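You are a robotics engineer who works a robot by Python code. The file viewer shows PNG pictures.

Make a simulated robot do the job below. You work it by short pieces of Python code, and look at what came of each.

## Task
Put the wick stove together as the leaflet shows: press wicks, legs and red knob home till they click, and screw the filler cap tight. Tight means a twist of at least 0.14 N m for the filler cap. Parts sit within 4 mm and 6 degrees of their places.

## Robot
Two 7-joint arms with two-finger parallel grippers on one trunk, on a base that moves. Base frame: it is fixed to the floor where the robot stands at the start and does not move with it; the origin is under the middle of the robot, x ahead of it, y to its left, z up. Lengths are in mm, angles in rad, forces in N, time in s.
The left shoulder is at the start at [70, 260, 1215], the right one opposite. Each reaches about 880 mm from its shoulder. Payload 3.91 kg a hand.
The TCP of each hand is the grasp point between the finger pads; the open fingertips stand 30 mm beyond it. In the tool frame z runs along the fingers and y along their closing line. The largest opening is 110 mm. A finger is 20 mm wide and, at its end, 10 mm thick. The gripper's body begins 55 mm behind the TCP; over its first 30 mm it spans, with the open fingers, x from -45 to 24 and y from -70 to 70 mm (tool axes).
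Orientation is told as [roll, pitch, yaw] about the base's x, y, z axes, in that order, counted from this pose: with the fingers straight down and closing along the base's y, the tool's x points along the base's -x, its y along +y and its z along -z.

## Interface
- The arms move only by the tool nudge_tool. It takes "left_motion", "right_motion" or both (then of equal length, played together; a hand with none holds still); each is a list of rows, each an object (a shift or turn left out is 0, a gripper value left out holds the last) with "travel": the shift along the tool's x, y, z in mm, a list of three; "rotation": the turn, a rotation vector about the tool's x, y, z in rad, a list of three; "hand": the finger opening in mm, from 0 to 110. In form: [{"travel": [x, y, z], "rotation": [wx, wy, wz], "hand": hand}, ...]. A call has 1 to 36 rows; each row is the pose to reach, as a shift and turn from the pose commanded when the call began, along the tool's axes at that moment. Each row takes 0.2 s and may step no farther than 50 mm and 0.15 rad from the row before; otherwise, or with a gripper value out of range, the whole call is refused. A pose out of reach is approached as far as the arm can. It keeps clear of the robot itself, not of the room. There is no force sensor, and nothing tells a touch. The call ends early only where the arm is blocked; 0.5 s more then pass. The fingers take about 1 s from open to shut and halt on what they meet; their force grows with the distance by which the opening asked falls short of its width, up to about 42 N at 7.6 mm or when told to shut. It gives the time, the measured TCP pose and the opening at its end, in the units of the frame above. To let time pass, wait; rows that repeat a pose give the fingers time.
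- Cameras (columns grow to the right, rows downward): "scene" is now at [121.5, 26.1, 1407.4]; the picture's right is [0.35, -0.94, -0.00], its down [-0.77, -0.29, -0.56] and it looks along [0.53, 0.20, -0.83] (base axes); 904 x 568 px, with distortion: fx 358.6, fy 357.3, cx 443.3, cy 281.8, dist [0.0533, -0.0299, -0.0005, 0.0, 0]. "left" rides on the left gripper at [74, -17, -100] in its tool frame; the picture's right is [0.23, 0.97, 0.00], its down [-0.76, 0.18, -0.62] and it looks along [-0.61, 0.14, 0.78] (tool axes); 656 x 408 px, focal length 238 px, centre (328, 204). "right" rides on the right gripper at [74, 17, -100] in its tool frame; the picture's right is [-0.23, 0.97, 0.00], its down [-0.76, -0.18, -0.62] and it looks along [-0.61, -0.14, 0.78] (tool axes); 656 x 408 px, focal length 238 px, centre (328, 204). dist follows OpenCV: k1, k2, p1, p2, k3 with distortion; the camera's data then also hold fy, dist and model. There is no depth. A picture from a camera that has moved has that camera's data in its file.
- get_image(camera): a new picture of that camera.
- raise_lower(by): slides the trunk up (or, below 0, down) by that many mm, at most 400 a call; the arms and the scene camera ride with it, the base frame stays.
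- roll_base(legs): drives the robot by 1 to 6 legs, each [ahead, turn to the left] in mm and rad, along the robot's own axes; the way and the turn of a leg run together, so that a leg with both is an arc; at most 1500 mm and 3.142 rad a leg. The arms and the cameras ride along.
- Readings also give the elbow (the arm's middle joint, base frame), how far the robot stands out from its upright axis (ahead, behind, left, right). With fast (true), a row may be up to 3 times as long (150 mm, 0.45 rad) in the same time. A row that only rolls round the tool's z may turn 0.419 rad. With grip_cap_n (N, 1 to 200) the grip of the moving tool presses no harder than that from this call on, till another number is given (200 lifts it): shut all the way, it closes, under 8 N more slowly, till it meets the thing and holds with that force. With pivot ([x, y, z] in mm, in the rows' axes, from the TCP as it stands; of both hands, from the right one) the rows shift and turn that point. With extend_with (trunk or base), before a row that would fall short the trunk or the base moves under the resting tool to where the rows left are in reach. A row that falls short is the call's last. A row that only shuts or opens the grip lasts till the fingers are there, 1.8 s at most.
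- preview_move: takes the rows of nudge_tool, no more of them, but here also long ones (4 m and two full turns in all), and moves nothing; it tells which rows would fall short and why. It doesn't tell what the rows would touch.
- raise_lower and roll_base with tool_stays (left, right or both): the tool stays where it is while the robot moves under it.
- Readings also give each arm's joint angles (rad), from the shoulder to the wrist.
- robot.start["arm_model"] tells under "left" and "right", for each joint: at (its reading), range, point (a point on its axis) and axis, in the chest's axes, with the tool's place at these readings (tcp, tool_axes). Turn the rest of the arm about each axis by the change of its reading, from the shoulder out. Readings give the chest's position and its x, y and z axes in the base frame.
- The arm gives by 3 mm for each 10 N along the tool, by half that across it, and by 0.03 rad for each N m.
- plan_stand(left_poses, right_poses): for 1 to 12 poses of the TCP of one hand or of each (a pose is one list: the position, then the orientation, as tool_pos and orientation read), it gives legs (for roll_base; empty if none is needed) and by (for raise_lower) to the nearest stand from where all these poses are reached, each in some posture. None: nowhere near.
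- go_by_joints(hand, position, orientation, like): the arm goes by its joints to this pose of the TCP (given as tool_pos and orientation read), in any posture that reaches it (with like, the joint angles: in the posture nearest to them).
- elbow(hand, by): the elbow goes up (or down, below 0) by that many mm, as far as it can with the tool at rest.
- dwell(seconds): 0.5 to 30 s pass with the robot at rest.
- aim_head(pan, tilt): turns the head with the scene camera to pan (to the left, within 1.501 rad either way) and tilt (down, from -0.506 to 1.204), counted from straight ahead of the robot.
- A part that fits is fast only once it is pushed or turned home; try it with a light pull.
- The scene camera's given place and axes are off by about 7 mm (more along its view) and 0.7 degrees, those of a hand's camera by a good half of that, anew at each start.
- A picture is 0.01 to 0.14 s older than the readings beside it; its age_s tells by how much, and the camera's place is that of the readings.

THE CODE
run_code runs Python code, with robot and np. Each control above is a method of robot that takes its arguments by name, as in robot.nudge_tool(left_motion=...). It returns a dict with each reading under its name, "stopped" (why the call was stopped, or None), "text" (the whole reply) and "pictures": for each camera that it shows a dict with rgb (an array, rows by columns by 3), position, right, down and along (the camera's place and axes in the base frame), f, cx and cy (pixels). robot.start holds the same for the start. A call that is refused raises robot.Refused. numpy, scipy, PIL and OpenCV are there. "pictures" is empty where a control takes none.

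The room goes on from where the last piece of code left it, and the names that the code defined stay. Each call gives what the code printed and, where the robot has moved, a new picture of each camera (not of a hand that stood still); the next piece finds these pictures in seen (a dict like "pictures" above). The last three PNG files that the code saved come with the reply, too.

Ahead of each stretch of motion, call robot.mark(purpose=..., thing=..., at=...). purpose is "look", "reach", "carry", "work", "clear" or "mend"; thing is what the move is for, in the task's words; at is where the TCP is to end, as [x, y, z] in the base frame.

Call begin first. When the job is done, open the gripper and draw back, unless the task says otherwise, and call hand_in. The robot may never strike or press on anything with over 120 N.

Request:
begin()

```text
The code runs in /workdir/runs/start0.
clock: 0.0
left_tool_pos: [294.4, 116.9, 1192.0]
left_orientation: [0.0, 0.0, 0.002]
left_grip_width: 110.1
left_joint angles: [2.363, 0.379, -1.44, 2.416, -1.196, 0.778, -2.468]
left_elbow: [321.0, 368.9, 1477.5]
right_tool_pos: [355.1, -532.7, 1090.5]
right_orientation: [0.0, -0.001, 0.002]
right_grip_width: 109.8
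right_joint angles: [-0.113, 2.253, -0.108, 2.073, -1.009, 0.471, 2.213]
right_elbow: [125.9, -556.5, 1443.9]
trunk travel left (down, up): [-725.0, 215.0]
robot x, y, heading: [4.0, -2.8, 0.002]
stands out: [410.0, 284.0, 443.0, 636.0]
chest position: [0.1, -0.3, 1214.0]
chest axes: [[1.0, 0.0, -0.0001], [0.0, 1.0, 0.0002], [0.0001, -0.0002, 1.0]]
head pan, tilt: [0.353, 0.97]
at 0 s; pictures: scene, right, left
```

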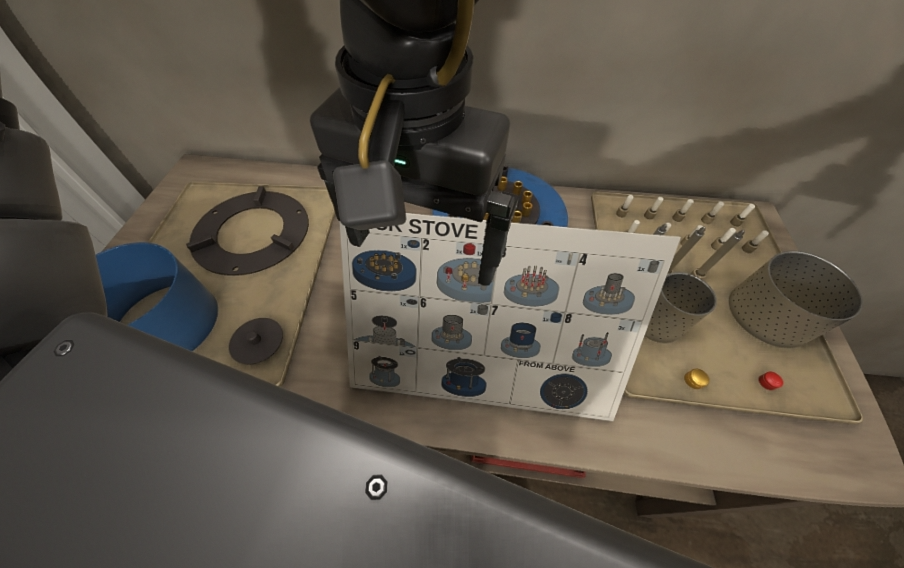

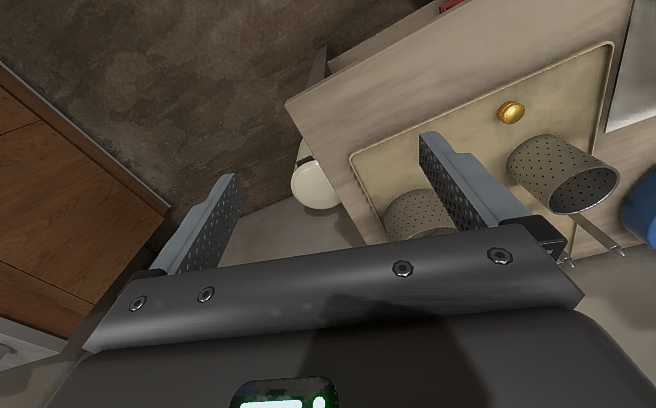

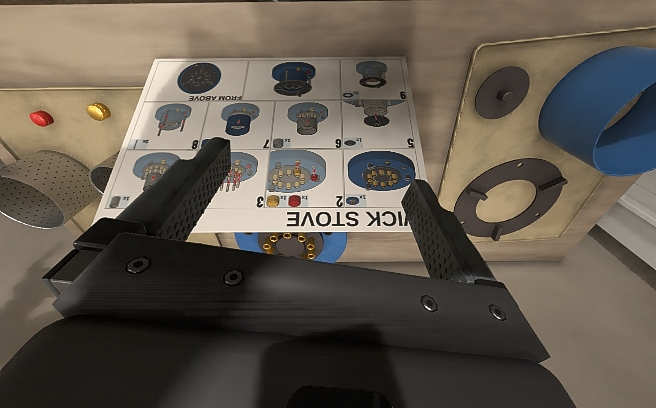

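```python
import cv2, json
from PIL import Image
print(robot.start.keys())
for k,v in robot.start.items():
    if k not in('pictures','text'): print(k, v)
for c,p in robot.start['pictures'].items():
    print(c,{k:(v if k!='rgb' else v.shape) for k,v in p.items()})
def save(name,rgb,box=None,s=1):
    a=rgb if box is None else rgb[box[1]:box[3],box[0]:box[2]]
    a=cv2.resize(a,None,fx=s,fy=s,interpolation=cv2.INTER_CUBIC)
    Image.fromarray(a).save(name)
P=robot.start['pictures']
save('a.png',P['scene']['rgb'],(330,190,690,430),4)
save('b.png',P['left']['rgb'][::-1,::-1].copy(),(200,150,580,370),4)
save('c.png',P['scene']['rgb'],(560,170,904,430),4)
```

```text
dict_keys(['stopped', 'text', 'clock', 'left_tool_pos', 'left_orientation', 'left_grip_width', 'left_joint angles', 'left_elbow', 'right_tool_pos', 'right_orientation', 'right_grip_width', 'right_joint angles', 'right_elbow', 'trunk travel left (down, up)', 'robot x, y, heading', 'stands out', 'chest position', 'chest axes', 'head pan, tilt', 'pictures', 'arm_model'])
stopped None
clock 0.0
left_tool_pos [294.4, 116.9, 1192.0]
left_orientation [0.0, 0.0, 0.002]
left_grip_width 110.1
left_joint angles [2.363, 0.379, -1.44, 2.416, -1.196, 0.778, -2.468]
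left_elbow [321.0, 368.9, 1477.5]
right_tool_pos [355.1, -532.7, 1090.5]
right_orientation [0.0, -0.001, 0.002]
right_grip_width 109.8
right_joint angles [-0.113, 2.253, -0.108, 2.073, -1.009, 0.471, 2.213]
right_elbow [125.9, -556.5, 1443.9]
trunk travel left (down, up) [-725.0, 215.0]
robot x, y, heading [4.0, -2.8, 0.002]
stands out [410.0, 284.0, 443.0, 636.0]
chest position [0.1, -0.3, 1214.0]
chest axes [[1.0, 0.0, -0.0001], [0.0, 1.0, 0.0002], [0.0001, -0.0002, 1.0]]
head pan, tilt [0.353, 0.97]
arm_model {'left': {'at': [2.3623, 0.37821, -1.4399, 2.41484, -1.19503, 0.77859, -2.46702], 'range': [[-1.15192, 2.96706], [-0.40143, 2.56563], [-2.56563, 2.56563], [0.03491, 2.51327], [-1.46608, 1.46608], [-2.00713, 2.00713], [-3.00197, 3.00197]], 'point': [[69.9, 188.0, 0.1], [69.9, 260.3, 0.0], [144.0, 302.3, 75.1], [322.1, 371.5, 261.2], [251.4, 151.7, 222.6], [293.9, 117.6, 167.4], [293.9, 117.6, 112.4]], 'axis': [[0.0, -1.0, 0.0002], [-0.7115, 0.0001, 0.7027], [-0.653, -0.3693, -0.6612], [0.7393, -0.1214, -0.6624], [-0.5567, 0.4432, -0.7026], [0.6237, 0.7816, -0.0011], [0.0004, 0.0011, 1.0]], 'slides': [False, False, False, False, False, False, False], 'tcp': [293.9, 117.4, -22.6], 'tool_axes': [[-1.0, -0.001, 0.0004], [-0.001, 1.0, -0.0011], [-0.0004, -0.0011, -1.0]]}, 'right': {'at': [-0.11397, 2.25339, -0.10873, 2.07363, -1.00915, 0.47141, 2.21325], 'range': [[-1.15192, 2.96706], [-0.40143, 2.56563], [-2.56563, 2.56563], [0.03491, 2.51327], [-1.46608, 1.46608], [-2.00713, 2.00713], [-3.00197, 3.00197]], 'point': [[69.9, -187.6, 0.1], [69.9, -260.0, 0.1], [78.0, -348.0, 71.3], [127.3, -555.7, 231.2], [334.8, -504.9, 135.3], [355.9, -533.1, 66.2], [355.9, -533.1, 11.2]], 'axis': [[0.0, -1.0, 0.0002], [-0.9935, 0.0, 0.1136], [0.0717, -0.7758, 0.6269], [0.1954, 0.6272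, 0.7539], [0.5341, -0.7128, 0.4546], [0.8002, 0.5997, 0.0001], [0.0004, -0.0004, -1.0]], 'slides': [False, False, False, False, False, False, False], 'tcp': [356.0, -533.2, -123.8], 'tool_axes': [[-1.0, -0.0007, -0.0004], [-0.0007, 1.0, -0.0004], [0.0004, -0.0004, -1.0]]}}
scene {'position': array([ 121.5,   26.1, 1407.4]), 'right': array([ 3.461e-01, -9.382e-01, -2.000e-04]), 'down': array([-0.7744, -0.2855, -0.5646]), 'along': array([ 0.5297,  0.1955, -0.8254]), 'f': 358.6, 'cx': 443.3, 'cy': 281.8, 'fy': 357.3, 'dist': array([ 0.0533, -0.0299, -0.0005,  0.    ,  0.    ]), 'model': 'radial', 'age_s': 0.113, 'rgb': (568, 904, 3)}
right {'position': array([ 282. , -517.2, 1191.8]), 'right': array([ 0.226 ,  0.9741, -0.0017]), 'down': array([ 0.7619, -0.1757,  0.6233]), 'along': array([ 0.6069, -0.1421, -0.782 ]), 'f': 238.2, 'cx': 328.0, 'cy': 204.0, 'age_s': 0.113, 'rgb': (408, 656, 3)}
left {'position': array([ 220.6,  100.1, 1291.9]), 'right': array([-0.2269,  0.9739, -0.0016]), 'down': array([0.7625, 0.1787, 0.6219]), 'along': array([ 0.606 ,  0.1399, -0.7831]), 'f': 238.2, 'cx': 328.0, 'cy': 204.0, 'age_s': 0.135, 'rgb': (408, 656, 3)}
at 0 s; pictures: a.png, b.png, c.png
```

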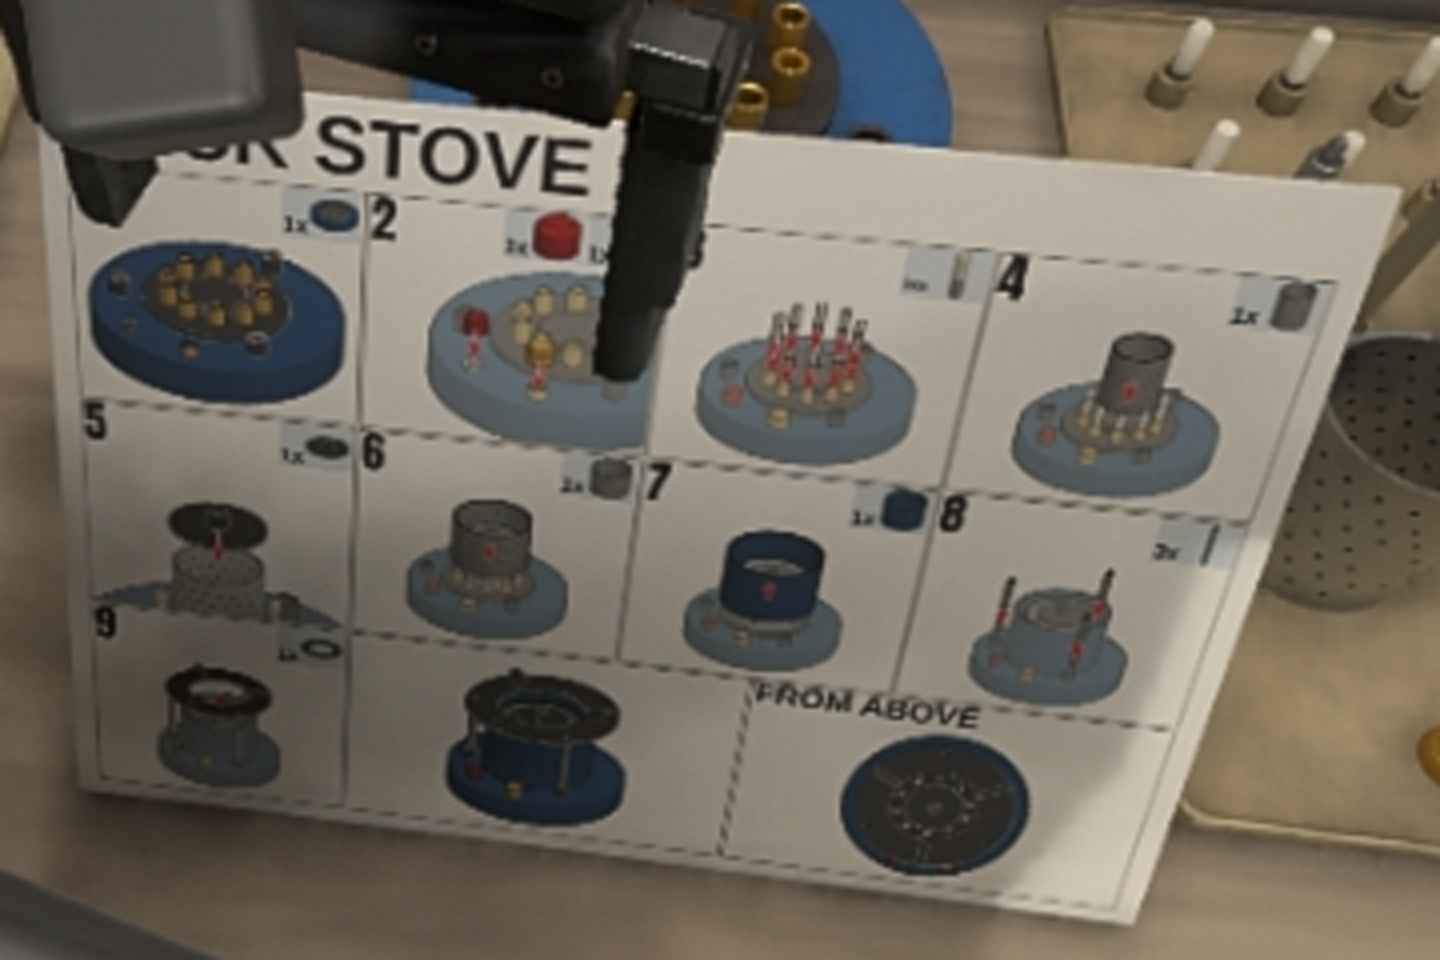

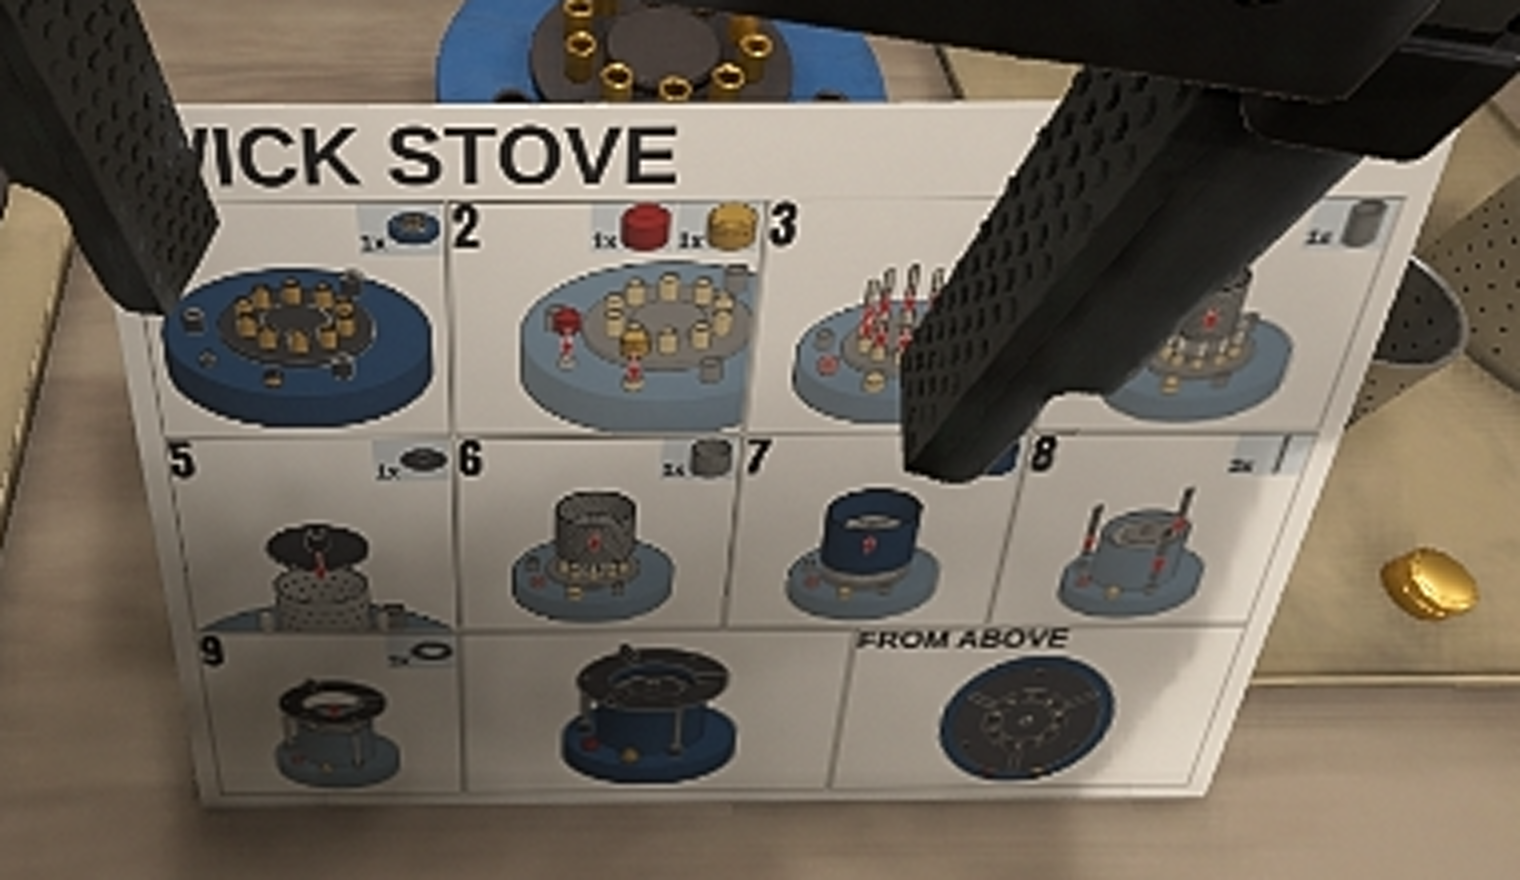

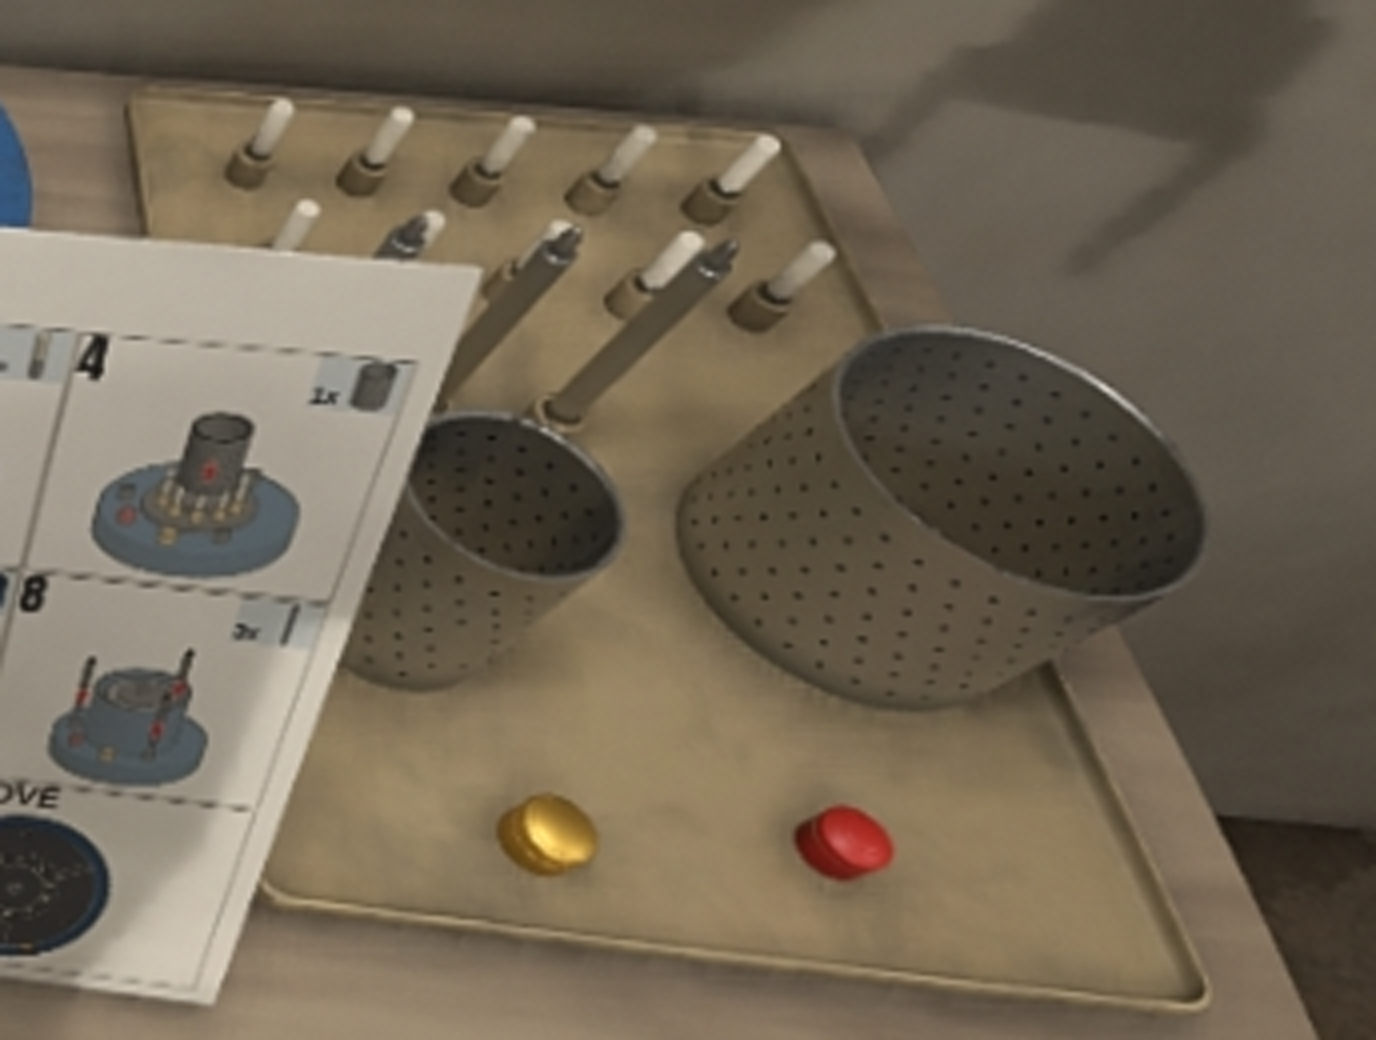

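```python
from scipy.spatial.transform import Rotation as Rot
np.set_printoptions(precision=2,suppress=True,linewidth=160)
def camR(p):
    M=np.array([p['right'],p['down'],p['along']],float)
    u,s,vt=np.linalg.svd(M); return u@vt
def KD(p):
    K=np.array([[p['f'],0,p['cx']],[0,p.get('fy',p['f']),p['cy']],[0,0,1.]])
    return K,np.array(p.get('dist',np.zeros(5)),float)
def ray(p,uv):
    K,D=KD(p)
    x=cv2.undistortPointsIter(np.array([[uv]],float),K,D,None,None,(3,50,1e-9))[0,0]
    d=camR(p).T@np.array([x[0],x[1],1.]); return np.array(p['position'],float),d/np.linalg.norm(d)
def proj(p,X):
    K,D=KD(p); X=np.atleast_2d(np.array(X,float))
    Xc=(X-p['position'])@camR(p).T
    return cv2.projectPoints(Xc,np.zeros(3),np.zeros(3),K,D)[0][:,0]
def onz(p,uv,z):
    o,d=ray(p,uv); return o+d*(z-o[2])/d[2]
def tri(*obs):
    A=np.zeros((3,3));b=np.zeros(3);rs=[ray(p,uv) for p,uv in obs]
    for o,d in rs:
        M=np.eye(3)-np.outer(d,d);A+=M;b+=M@o
    X=np.linalg.solve(A,b)
    return X,[round(float(np.linalg.norm(np.cross(X-o,d))),1) for o,d in rs]
S,L,R_=P['scene'],P['left'],P['right']
print('leaf BL',tri((S,(350,388)),(L,(407,58))))
print('leaf BR',tri((S,(613,420)),(L,(155,59))))
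print('leaf TR',tri((S,(680,237)),(L,(91,231))))
print('cap',tri((S,(698,377)),(L,(97,110)),(R_,(511,112))))
print('knob',tri((S,(772,379)),(L,(40,117))))
print('spreader',tri((S,(254,335)),(L,(507,96))))
print('tray corner',tri((S,(860,420)),(R_,(350,155))))
print('table corner',onz(R_,(286,103),850))
print('leg top',tri((S,(742,232)),(R_,(573,264))))
save('a.png',S['rgb'],(80,140,380,400),4)
save('b.png',L['rgb'][::-1,::-1].copy(),(0,120,330,400),4)
save('c.png',R_['rgb'],(330,20,656,300),4)
```

```text
leaf BL (array([247.82, 242.31, 811.18]), [3.6, 3.6])
leaf BR (array([ 342.31, -169.34,  828.67]), [0.7, 0.7])
leaf TR (array([ 487.25, -135.93, 1083.68]), [1.4, 1.4])
cap (array([ 451.28, -284.63,  839.73]), [1.5, 0.6, 1.9])
knob (array([ 488.58, -391.37,  842.39]), [0.3, 0.3])
spreader (array([252.83, 385.44, 903.3 ]), [2.3, 2.3])
tray corner (array([ 470.97, -523.53,  828.4 ]), [0.8, 0.8])
table corner [ 361.72 -595.43  850.  ]
leg top (array([ 612.86, -259.24,  998.05]), [6.3, 6.3])
at 0 s; pictures: a.png, b.png, c.png
```

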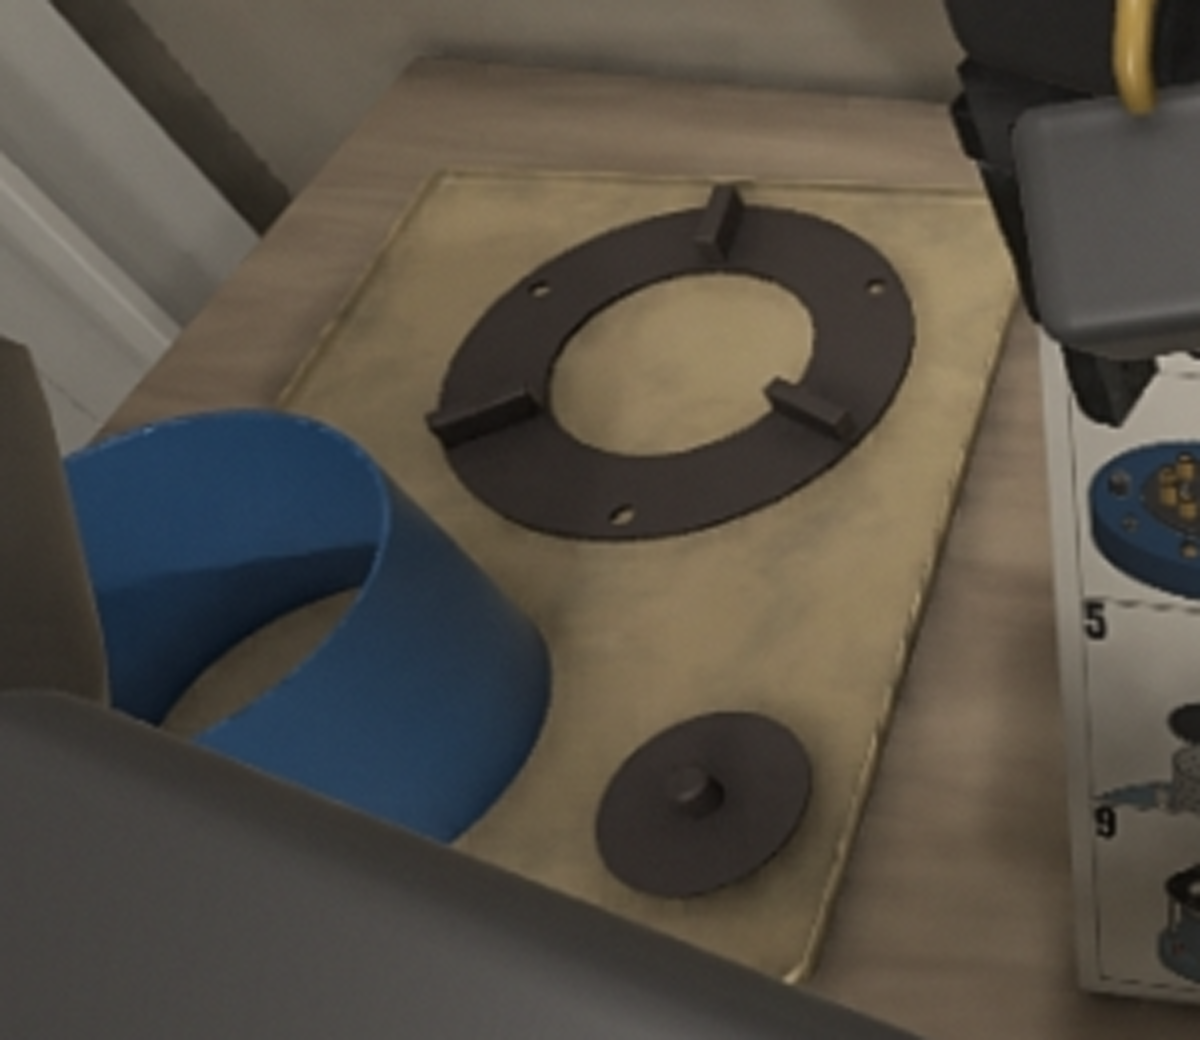

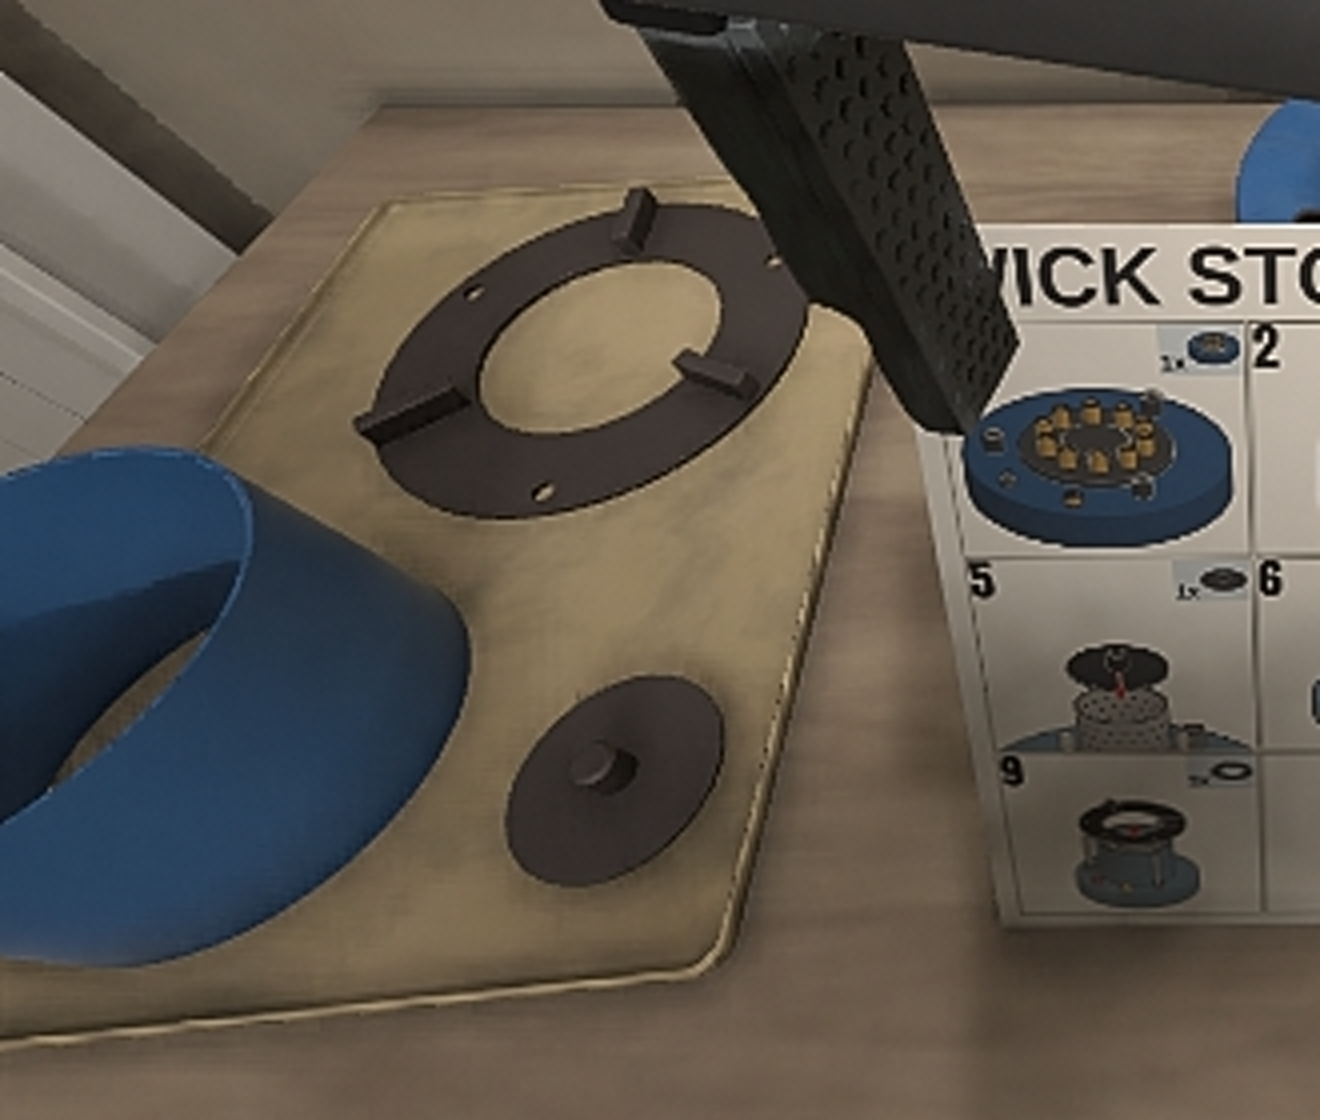

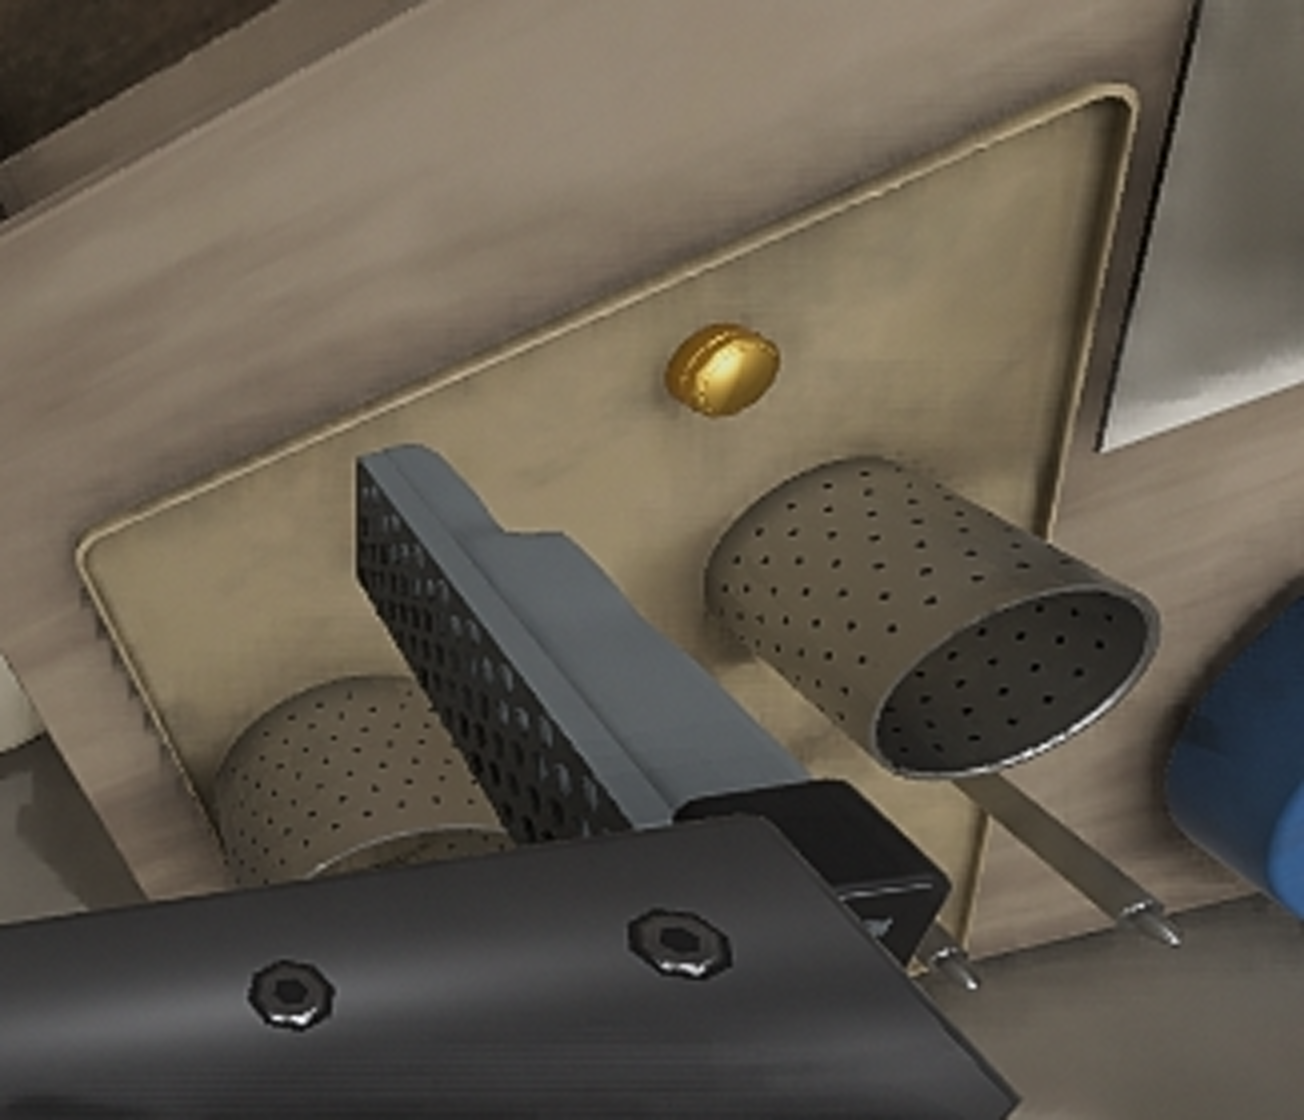

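```python
th=0.225
U=np.array([np.cos(th),np.sin(th),0]);V=np.array([-np.sin(th),np.cos(th),0])
def T(X): return np.array([X@U,X@V,X[2]])
def Lf(x,y): # coords in flipped crop b -> left image px
    return (655-((x+.5)/4-.5),407-(120+(y+.5)/4-.5))
def Sa(x,y): return (80+(x+.5)/4-.5,140+(y+.5)/4-.5)
for n,a,b in [('hole1',(540,289),(473,293)),('hole2',(622,515),(543,492)),('hole3',(876,287),(773,261)),('spreader',(688,783),(592,763)),('tray far L',(440,173),(383,200)),('table far L',(415,62),(380,103))]:
    X,e=tri((S,Sa(*a)),(L,Lf(*b)));print(n,X,e,T(X))
for n,uv,z in [('tbl front',(440,453),823),('tbl front',(880,506),823),('tbl far',(185,155),823),('tbl far',(775,202),823),('leafBL',(350,388),825),('leafBR',(613,420),825),('leafTR',(680,237),1084),('leafTL',(340,210),1084),
   ('tank right',(568,220),880),('tank far',(510,167),880),('wick1',(622,213),835),('wick5',(737,221),835),('wick10',(749,248),835),('leg3',(700,273),835),('inner',(668,321),825),('outer',(780,312),825),('casing',(165,310),825),('ring',(250,231),828),('knob',(770,381),835),('cap',(696,379),835)]:
    X=onz(S,uv,z);print(n,X,T(X))
print(onz(L,(290,246),890),T(onz(L,(290,246),890)))
print(onz(L,(234,240),880),onz(L,(346,240),880))
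```

```text
hole1 [449.33 621.84 897.71] [0.4, 0.4] [576.74 505.92 897.71]
hole2 [357.33 512.45 881.55] [0.5, 0.5] [462.65 419.81 881.55]
hole3 [480.16 439.99 934.94] [0.2, 0.2] [566.22 321.77 934.94]
spreader [254.97 399.09 887.42] [1.8, 1.8] [337.58 332.14 887.42]
tray far L [488.32 704.35 913.19] [0.4, 0.4] [633.15 577.65 913.19]
table far L [581.12 821.47 886.97] [2.1, 2.1] [749.75 671.11 886.97]
tbl front [206.52  62.76 823.  ] [215.32  15.11 823.  ]
tbl front [ 350.64 -535.38  823.  ] [ 222.36 -600.12  823.  ]
tbl far [636.37 913.81 823.  ] [824.2 748.8 823. ]
tbl far [ 962.29 -464.51  823.  ] [ 834.4  -667.49  823.  ]
leafBL [245.78 233.7  825.  ] [291.73 172.98 825.  ]
leafBR [ 342.98 -170.19  825.  ] [ 296.37 -242.42  825.  ]
leafTR [ 484.82 -135.54 1084.  ] [ 442.36 -240.29 1084.  ]
leafTL [ 387.09  262.6  1084.  ] [ 435.92  169.62 1084.  ]
tank right [687.62 -31.32 880.  ] [ 663.3  -183.94  880.  ]
tank far [808.54 118.71 880.  ] [814.65 -64.67 880.  ]
wick1 [ 796.65 -142.78  835.  ] [ 744.71 -316.92  835.  ]
wick5 [ 853.31 -371.75  835.  ] [ 748.86 -552.76  835.  ]
wick10 [ 779.72 -388.43  835.  ] [ 673.41 -552.6   835.  ]
leg3 [ 679.31 -295.84  835.  ] [ 596.18 -439.94  835.  ]
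inner [ 554.62 -245.79  825.  ] [ 485.8  -363.33  825.  ]
outer [ 644.11 -433.71  825.  ] [ 531.11 -566.49  825.  ]
casing [259.88 620.29 825.  ] [391.72 546.67 825.  ]
ring [474.14 596.47 828.  ] [595.27 475.66 828.  ]
knob [ 488.3  -393.27  835.  ] [ 388.25 -492.3   835.  ]
cap [ 451.02 -284.01  835.  ] [ 376.29 -377.48  835.  ]
[684.23 109.67 890.  ] [691.46 -45.75 890.  ]
[705.65 -29.99 880.  ] [641.35 243.82 880.  ]
at 0 s; pictures: none, as the robot has not moved
```

```python
def B(t): return U*t[0]+V*t[1]+np.array([0,0,t[2]])
AM=robot.start['arm_model']
for h in AM:
    p=np.array(AM[h]['point']);print(h,[round(np.linalg.norm(p[i+1]-p[i]),1) for i in range(6)],np.linalg.norm(p[3]-p[1]),np.linalg.norm(p[5]-p[3]))
def pose(t,yaw,pitch=0): return list(map(float,B(t)))+[0,pitch,yaw]
for pitch in (0,-0.25):
  for yaw in (th,th+0.8):
    ps=[pose(t,yaw,pitch) for t in [(745,-317,900),(749,-553,900),(735,-55,935),(690,-10,935),(388,-492,860),(376,-377,860),(590,-100,920),(690,-55,1150)]]
    try: print(pitch,yaw,robot.plan_stand(right_poses=ps))
    except Exception as e: print(e)
ps=[pose(t,th) for t in [(350,330,870),(390,520,950),(595,475,870),(690,-55,1050)]]
print(robot.plan_stand(left_poses=ps))
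```

```text
left [np.float64(72.3), np.float64(113.6), np.float64(266.7), np.float64(234.1), np.float64(77.6), np.float64(55.0)] 379.7311153961445 272.13763062097826
right [np.float64(72.4), np.float64(113.5), np.float64(266.7), np.float64(234.2), np.float64(77.6), np.float64(55.0)] 379.65834641161257 282.8316106802774
0 0.225 {'stopped': None, 'text': 'legs: [[225.0, 0.0], [0.0, 0.524]]\nby: 200.0', 'legs': [[225.0, 0.0], [0.0, 0.524]], 'by': 200.0, 'pictures': {}}
0 1.0250000000000001 {'stopped': None, 'text': 'legs: [[225.0, 0.0], [0.0, 0.262]]\nby: 100.0', 'legs': [[225.0, 0.0], [0.0, 0.262]], 'by': 100.0, 'pictures': {}}
-0.25 0.225 {'stopped': None, 'text': 'legs: [[0.0, 0.464], [167.7, 0.0], [0.0, 0.059]]\nby: 100.0', 'legs': [[0.0, 0.464], [167.7, 0.0], [0.0, 0.059]], 'by': 100.0, 'pictures': {}}
-0.25 1.0250000000000001 {'stopped': None, 'text': 'legs: [[225.0, 0.0], [0.0, 0.262]]\nby: 100.0', 'legs': [[225.0, 0.0], [0.0, 0.262]], 'by': 100.0, 'pictures': {}}
{'stopped': None, 'text': 'legs: [[0.0, -0.785], [106.1, 0.0], [0.0, 0.785]]\nby: 0.0', 'legs': [[0.0, -0.785], [106.1, 0.0], [0.0, 0.785]], 'by': 0.0, 'pictures': {}}
at 0 s; pictures: scene
```

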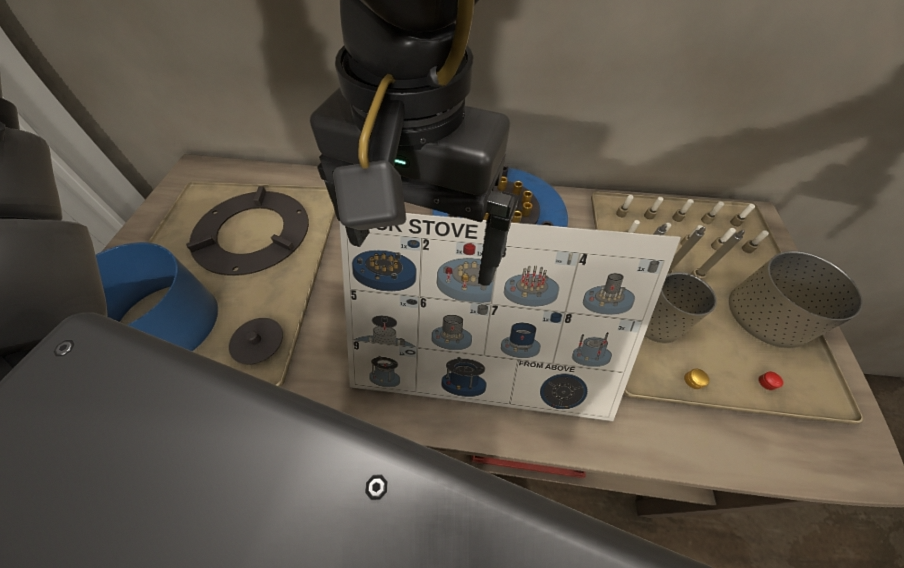

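```python
for z in (1350,1320,1290,1260):
    print(z,onz(S,(90,314),z),onz(S,(690,568),z),onz(S,(0,380),z))
for uv in [(480,458),(585,472)]:
    print('handle',[T(onz(S,uv,z)) for z in (800,770,740)])
save('a.png',S['rgb'],(400,400,904,568),3)
save('b.png',R_['rgb'],(200,0,560,240),4)
```

```text
1350 [ 129.9   96.5 1350. ] [ 128.53   -3.77 1350.  ] [ 115.32  100.33 1350.  ]
1320 [ 134.29  133.29 1320.  ] [ 132.2   -19.38 1320.  ] [ 112.08  139.13 1320.  ]
1290 [ 138.68  170.08 1290.  ] [ 135.87  -34.99 1290.  ] [ 108.85  177.92 1290.  ]
1260 [ 143.07  206.87 1260.  ] [ 139.55  -50.6  1260.  ] [ 105.62  216.72 1260.  ]
handle [array([219.97, -45.52, 800.  ]), array([224.7 , -47.69, 770.  ]), array([229.43, -49.85, 740.  ])]
handle [array([ 222.29, -201.2 ,  800.  ]), array([ 227.13, -211.05,  770.  ]), array([ 231.97, -220.91,  740.  ])]
at 0 s; pictures: a.png, b.png
```

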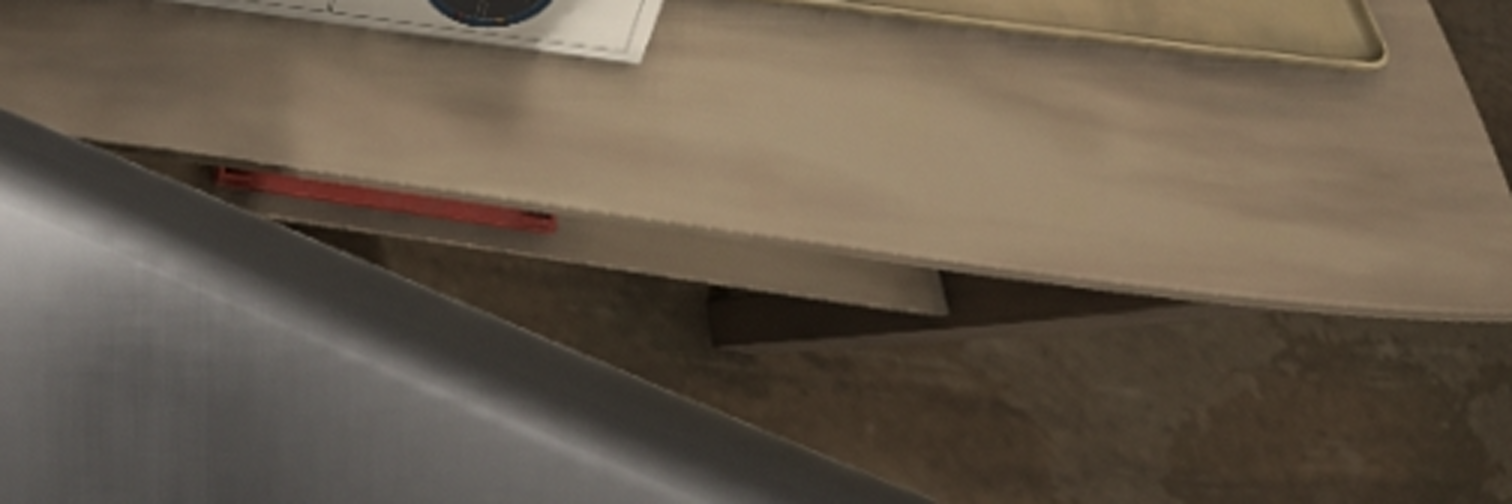

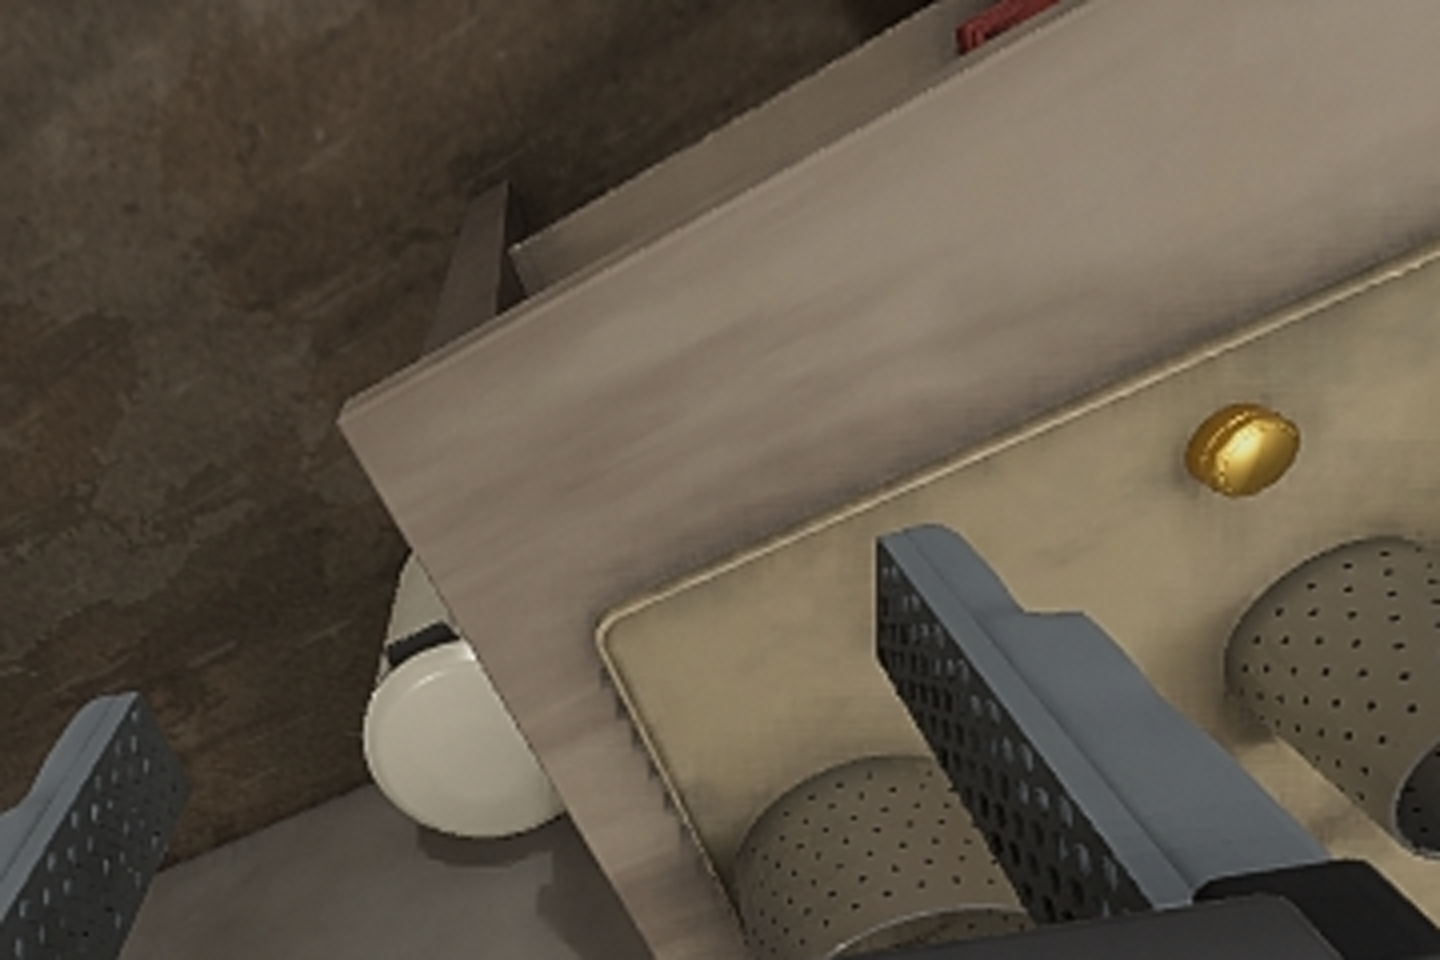

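```python
R0=np.diag([-1.,1,-1])
def Rof(o): return Rot.from_euler('xyz',o).as_matrix()@R0
def oof(R): return Rot.from_matrix(R@R0.T).as_euler('xyz')
ST=dict(robot.start)
def upd(r):
    for k,v in r.items():
        if k not in('pictures','text'): ST[k]=v
    return r
def fk(h,q,chest=None,axes=None):
    m=AM[h];Rm=np.eye(3);t=np.zeros(3);pts=[]
    for i in range(7):
        a=np.array(m['axis'][i]);a=a/np.linalg.norm(a);p=np.array(m['point'][i])
        pts.append(Rm@p+t)
        Ri=Rot.from_rotvec(a*(q[i]-m['at'][i])).as_matrix()
        t=t+Rm@(p-Ri@p);Rm=Rm@Ri
    tcp=Rm@np.array(m['tcp'])+t;Rt=Rm@np.array(m['tool_axes']).T
    c=np.array(ST['chest position'] if chest is None else chest);A=np.array(ST['chest axes']).T if axes is None else axes
    return A@tcp+c,A@Rt,np.array(pts)@A.T+c
CMD={h:(np.array(ST[h+'_tool_pos']),Rof(ST[h+'_orientation'])) for h in('left','right')}
def rows_for(h,wps,step=40,rstep=0.13):
    """wps: list of (pos,R,hand[,step]); rows relative to the commanded pose"""
    p0,Rc=CMD[h];p,R=p0,Rc;g=GR[h];out=[]
    for w in wps:
        p1,R1,g1=np.array(w[0],float),w[1],w[2];st=w[3] if len(w)>3 else step
        rv=Rot.from_matrix(R.T@R1).as_rotvec()
        n=max(1,int(np.ceil(max(np.linalg.norm(p1-p)/st,np.linalg.norm(rv)/rstep)-1e-6)))
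        for i in range(1,n+1):
            s=i/n;out.append((p+(p1-p)*s,R@Rot.from_rotvec(rv*s).as_matrix(),g+(g1-g)*s))
        p,R,g=p1,R1,g1
    return out
def to_rows(h,poses):
    p0,Rc=CMD[h]
    return [dict(travel=[float(x) for x in Rc.T@(p-p0)],rotation=[float(x) for x in Rot.from_matrix(Rc.T@R).as_rotvec()],hand=float(g)) for p,R,g in poses]
GR={'left':110.,'right':110.}
def Ry(yaw,pitch=0,roll=0): return Rof([roll,pitch,yaw])
print(fk('left',ST['left_joint angles'])[0])
for yaw in (-0.6,-1.0,-1.4):
    ps=rows_for('left',[((230,430,1192),Ry(yaw),110)])
    print(yaw,len(ps),robot.preview_move(left_motion=to_rows('left',ps))['text'])
```

```text
[ 294.16  117.59 1191.39]
-0.6 8 left hand would fall short: row 2, 3, 4, 5, 6, 7, 8 (row 2: joint 1, 4 at its end (1 is at the shoulder); short by 17.0 mm and 0.035 rad; another posture of the arm reaches the last pose; with extend_with the robot looks for a place from which the rows are in reach)
-1.0 8 left hand would fall short: row 2, 3, 4, 5, 6, 7, 8 (row 2: joint 1, 4 at its end (1 is at the shoulder); short by 17.0 mm and 0.052 rad; another posture of the arm reaches the last pose; with extend_with the robot looks for a place from which the rows are in reach)
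-1.4 11 left hand would fall short: row 3, 4, 5, 6, 7, 8, 9, 10, 11 (row 3: joint 1, 4 at its end (1 is at the shoulder); short by 26.0 mm and 0.105 rad; another posture of the arm reaches the last pose; with extend_with the robot looks for a place from which the rows are in reach)
at 0 s; pictures: scene
```

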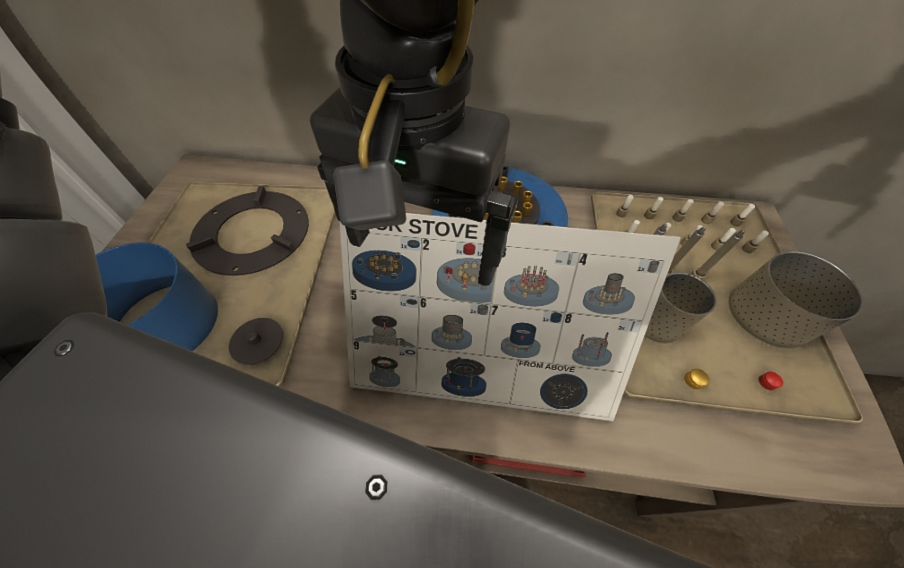

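```python
from scipy.optimize import least_squares
def ik(h,p,R,q0,chest=None,axes=None,w=0.02):
    rg=np.array(AM[h]['range']);q0=np.clip(q0,rg[:,0]+1e-3,rg[:,1]-1e-3)
    def f(q):
        t,Rt,_=fk(h,q,chest,axes)
        return np.r_[(t-p)/100,Rot.from_matrix(R.T@Rt).as_rotvec()*2,w*0.1*(q-q0)]
    r=least_squares(f,q0,bounds=(rg[:,0],rg[:,1]),max_nfev=60)
    return r.x,np.linalg.norm(r.fun[:3])*100,np.linalg.norm(r.fun[3:6])/2
for yaw in (-0.3,-0.6,-1.0):
  for end in [(330,500,1150),(300,520,1120)]:
    ps=rows_for('left',[((370,220,1192),Ry(yaw*.3),110),((380,380,1180),Ry(yaw*.6),110),(end,Ry(yaw),110)])
    print(yaw,end,len(ps),robot.preview_move(left_motion=to_rows('left',ps))['text'])
    q=np.array(ST['left_joint angles'])
    for p,R,g in ps: q,e1,e2=ik('left',p,R,q)
    print(q,e1,e2,fk('left',q)[2][3])
```

```text
-0.3 (330, 500, 1150) 13 left hand would fall short: row 4, 5, 6, 7, 8, 9, 10, 11, 12, 13 (row 4: joint 5, 7 at its end (1 is at the shoulder); short by 20.0 mm and 0.017 rad; another posture of the arm reaches the last pose; with extend_with the robot looks for a place from which the rows are in reach)
[ 2.65  0.83 -2.35  2.51 -1.47  0.37 -3.  ] 90.36198099137836 0.7303053742041679 [ 216.39  525.44 1442.77]
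-0.3 (300, 520, 1120) 14 left hand would fall short: row 4, 5, 6, 7, 8, 9, 10, 11, 12, 13, 14 (row 4: joint 5, 7 at its end (1 is at the shoulder); short by 20.0 mm and 0.017 rad; another posture of the arm reaches the last pose; with extend_with the robot looks for a place from which the rows are in reach)
[ 2.59  0.83 -2.47  2.51 -1.47  0.28 -3.  ] 90.1956607669481 0.7783367863328532 [ 232.5   527.29 1429.34]
-0.6 (330, 500, 1150) 13 left hand would fall short: row 4, 5, 6, 7, 8, 9, 10, 11, 12, 13 (row 4: joint 5, 7 at its end (1 is at the shoulder); short by 32.0 mm and 0.052 rad; another posture of the arm reaches the last pose; with extend_with the robot looks for a place from which the rows are in reach)
[ 2.52  0.68 -2.34  2.51 -1.47  0.29 -3.  ] 108.94176051275548 0.9347810805029326 [ 267.42  481.43 1451.09]
-0.6 (300, 520, 1120) 14 left hand would fall short: row 4, 5, 6, 7, 8, 9, 10, 11, 12, 13, 14 (row 4: joint 5, 7 at its end (1 is at the shoulder); short by 32.0 mm and 0.052 rad; another posture of the arm reaches the last pose; with extend_with the robot looks for a place from which the rows are in reach)
[ 2.41  0.65 -2.51  2.51 -1.46  0.13 -3.  ] 108.5756961079898 0.973084678433365 [ 298.89  473.18 1429.36]
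-1.0 (330, 500, 1150) 13 left hand would fall short: row 3, 4, 5, 6, 7, 8, 9, 10, 11, 12, 13 (row 3: joint 5, 7 at its end (1 is at the shoulder); short by 13.0 mm and 0.035 rad; another posture of the arm reaches the last pose; with extend_with the robot looks for a place from which the rows are in reach)
[ 2.27  0.36 -2.57  2.51 -1.47 -0.06 -3.  ] 135.13627917242238 1.175710151444612 [ 362.79  377.32 1425.47]
-1.0 (300, 520, 1120) 14 left hand would fall short: row 3, 4, 5, 6, 7, 8, 9, 10, 11, 12, 13, 14 (row 3: joint 5, 7 at its end (1 is at the shoulder); short by 13.0 mm and 0.035 rad; another posture of the arm reaches the last pose; with extend_with the robot looks for a place from which the rows are in reach)
[ 2.18  0.4  -2.57  2.51 -1.47 -0.05 -3.  ] 147.863496577528 1.1515482266922625 [ 376.61  393.16 1394.17]
at 0 s; pictures: scene
```

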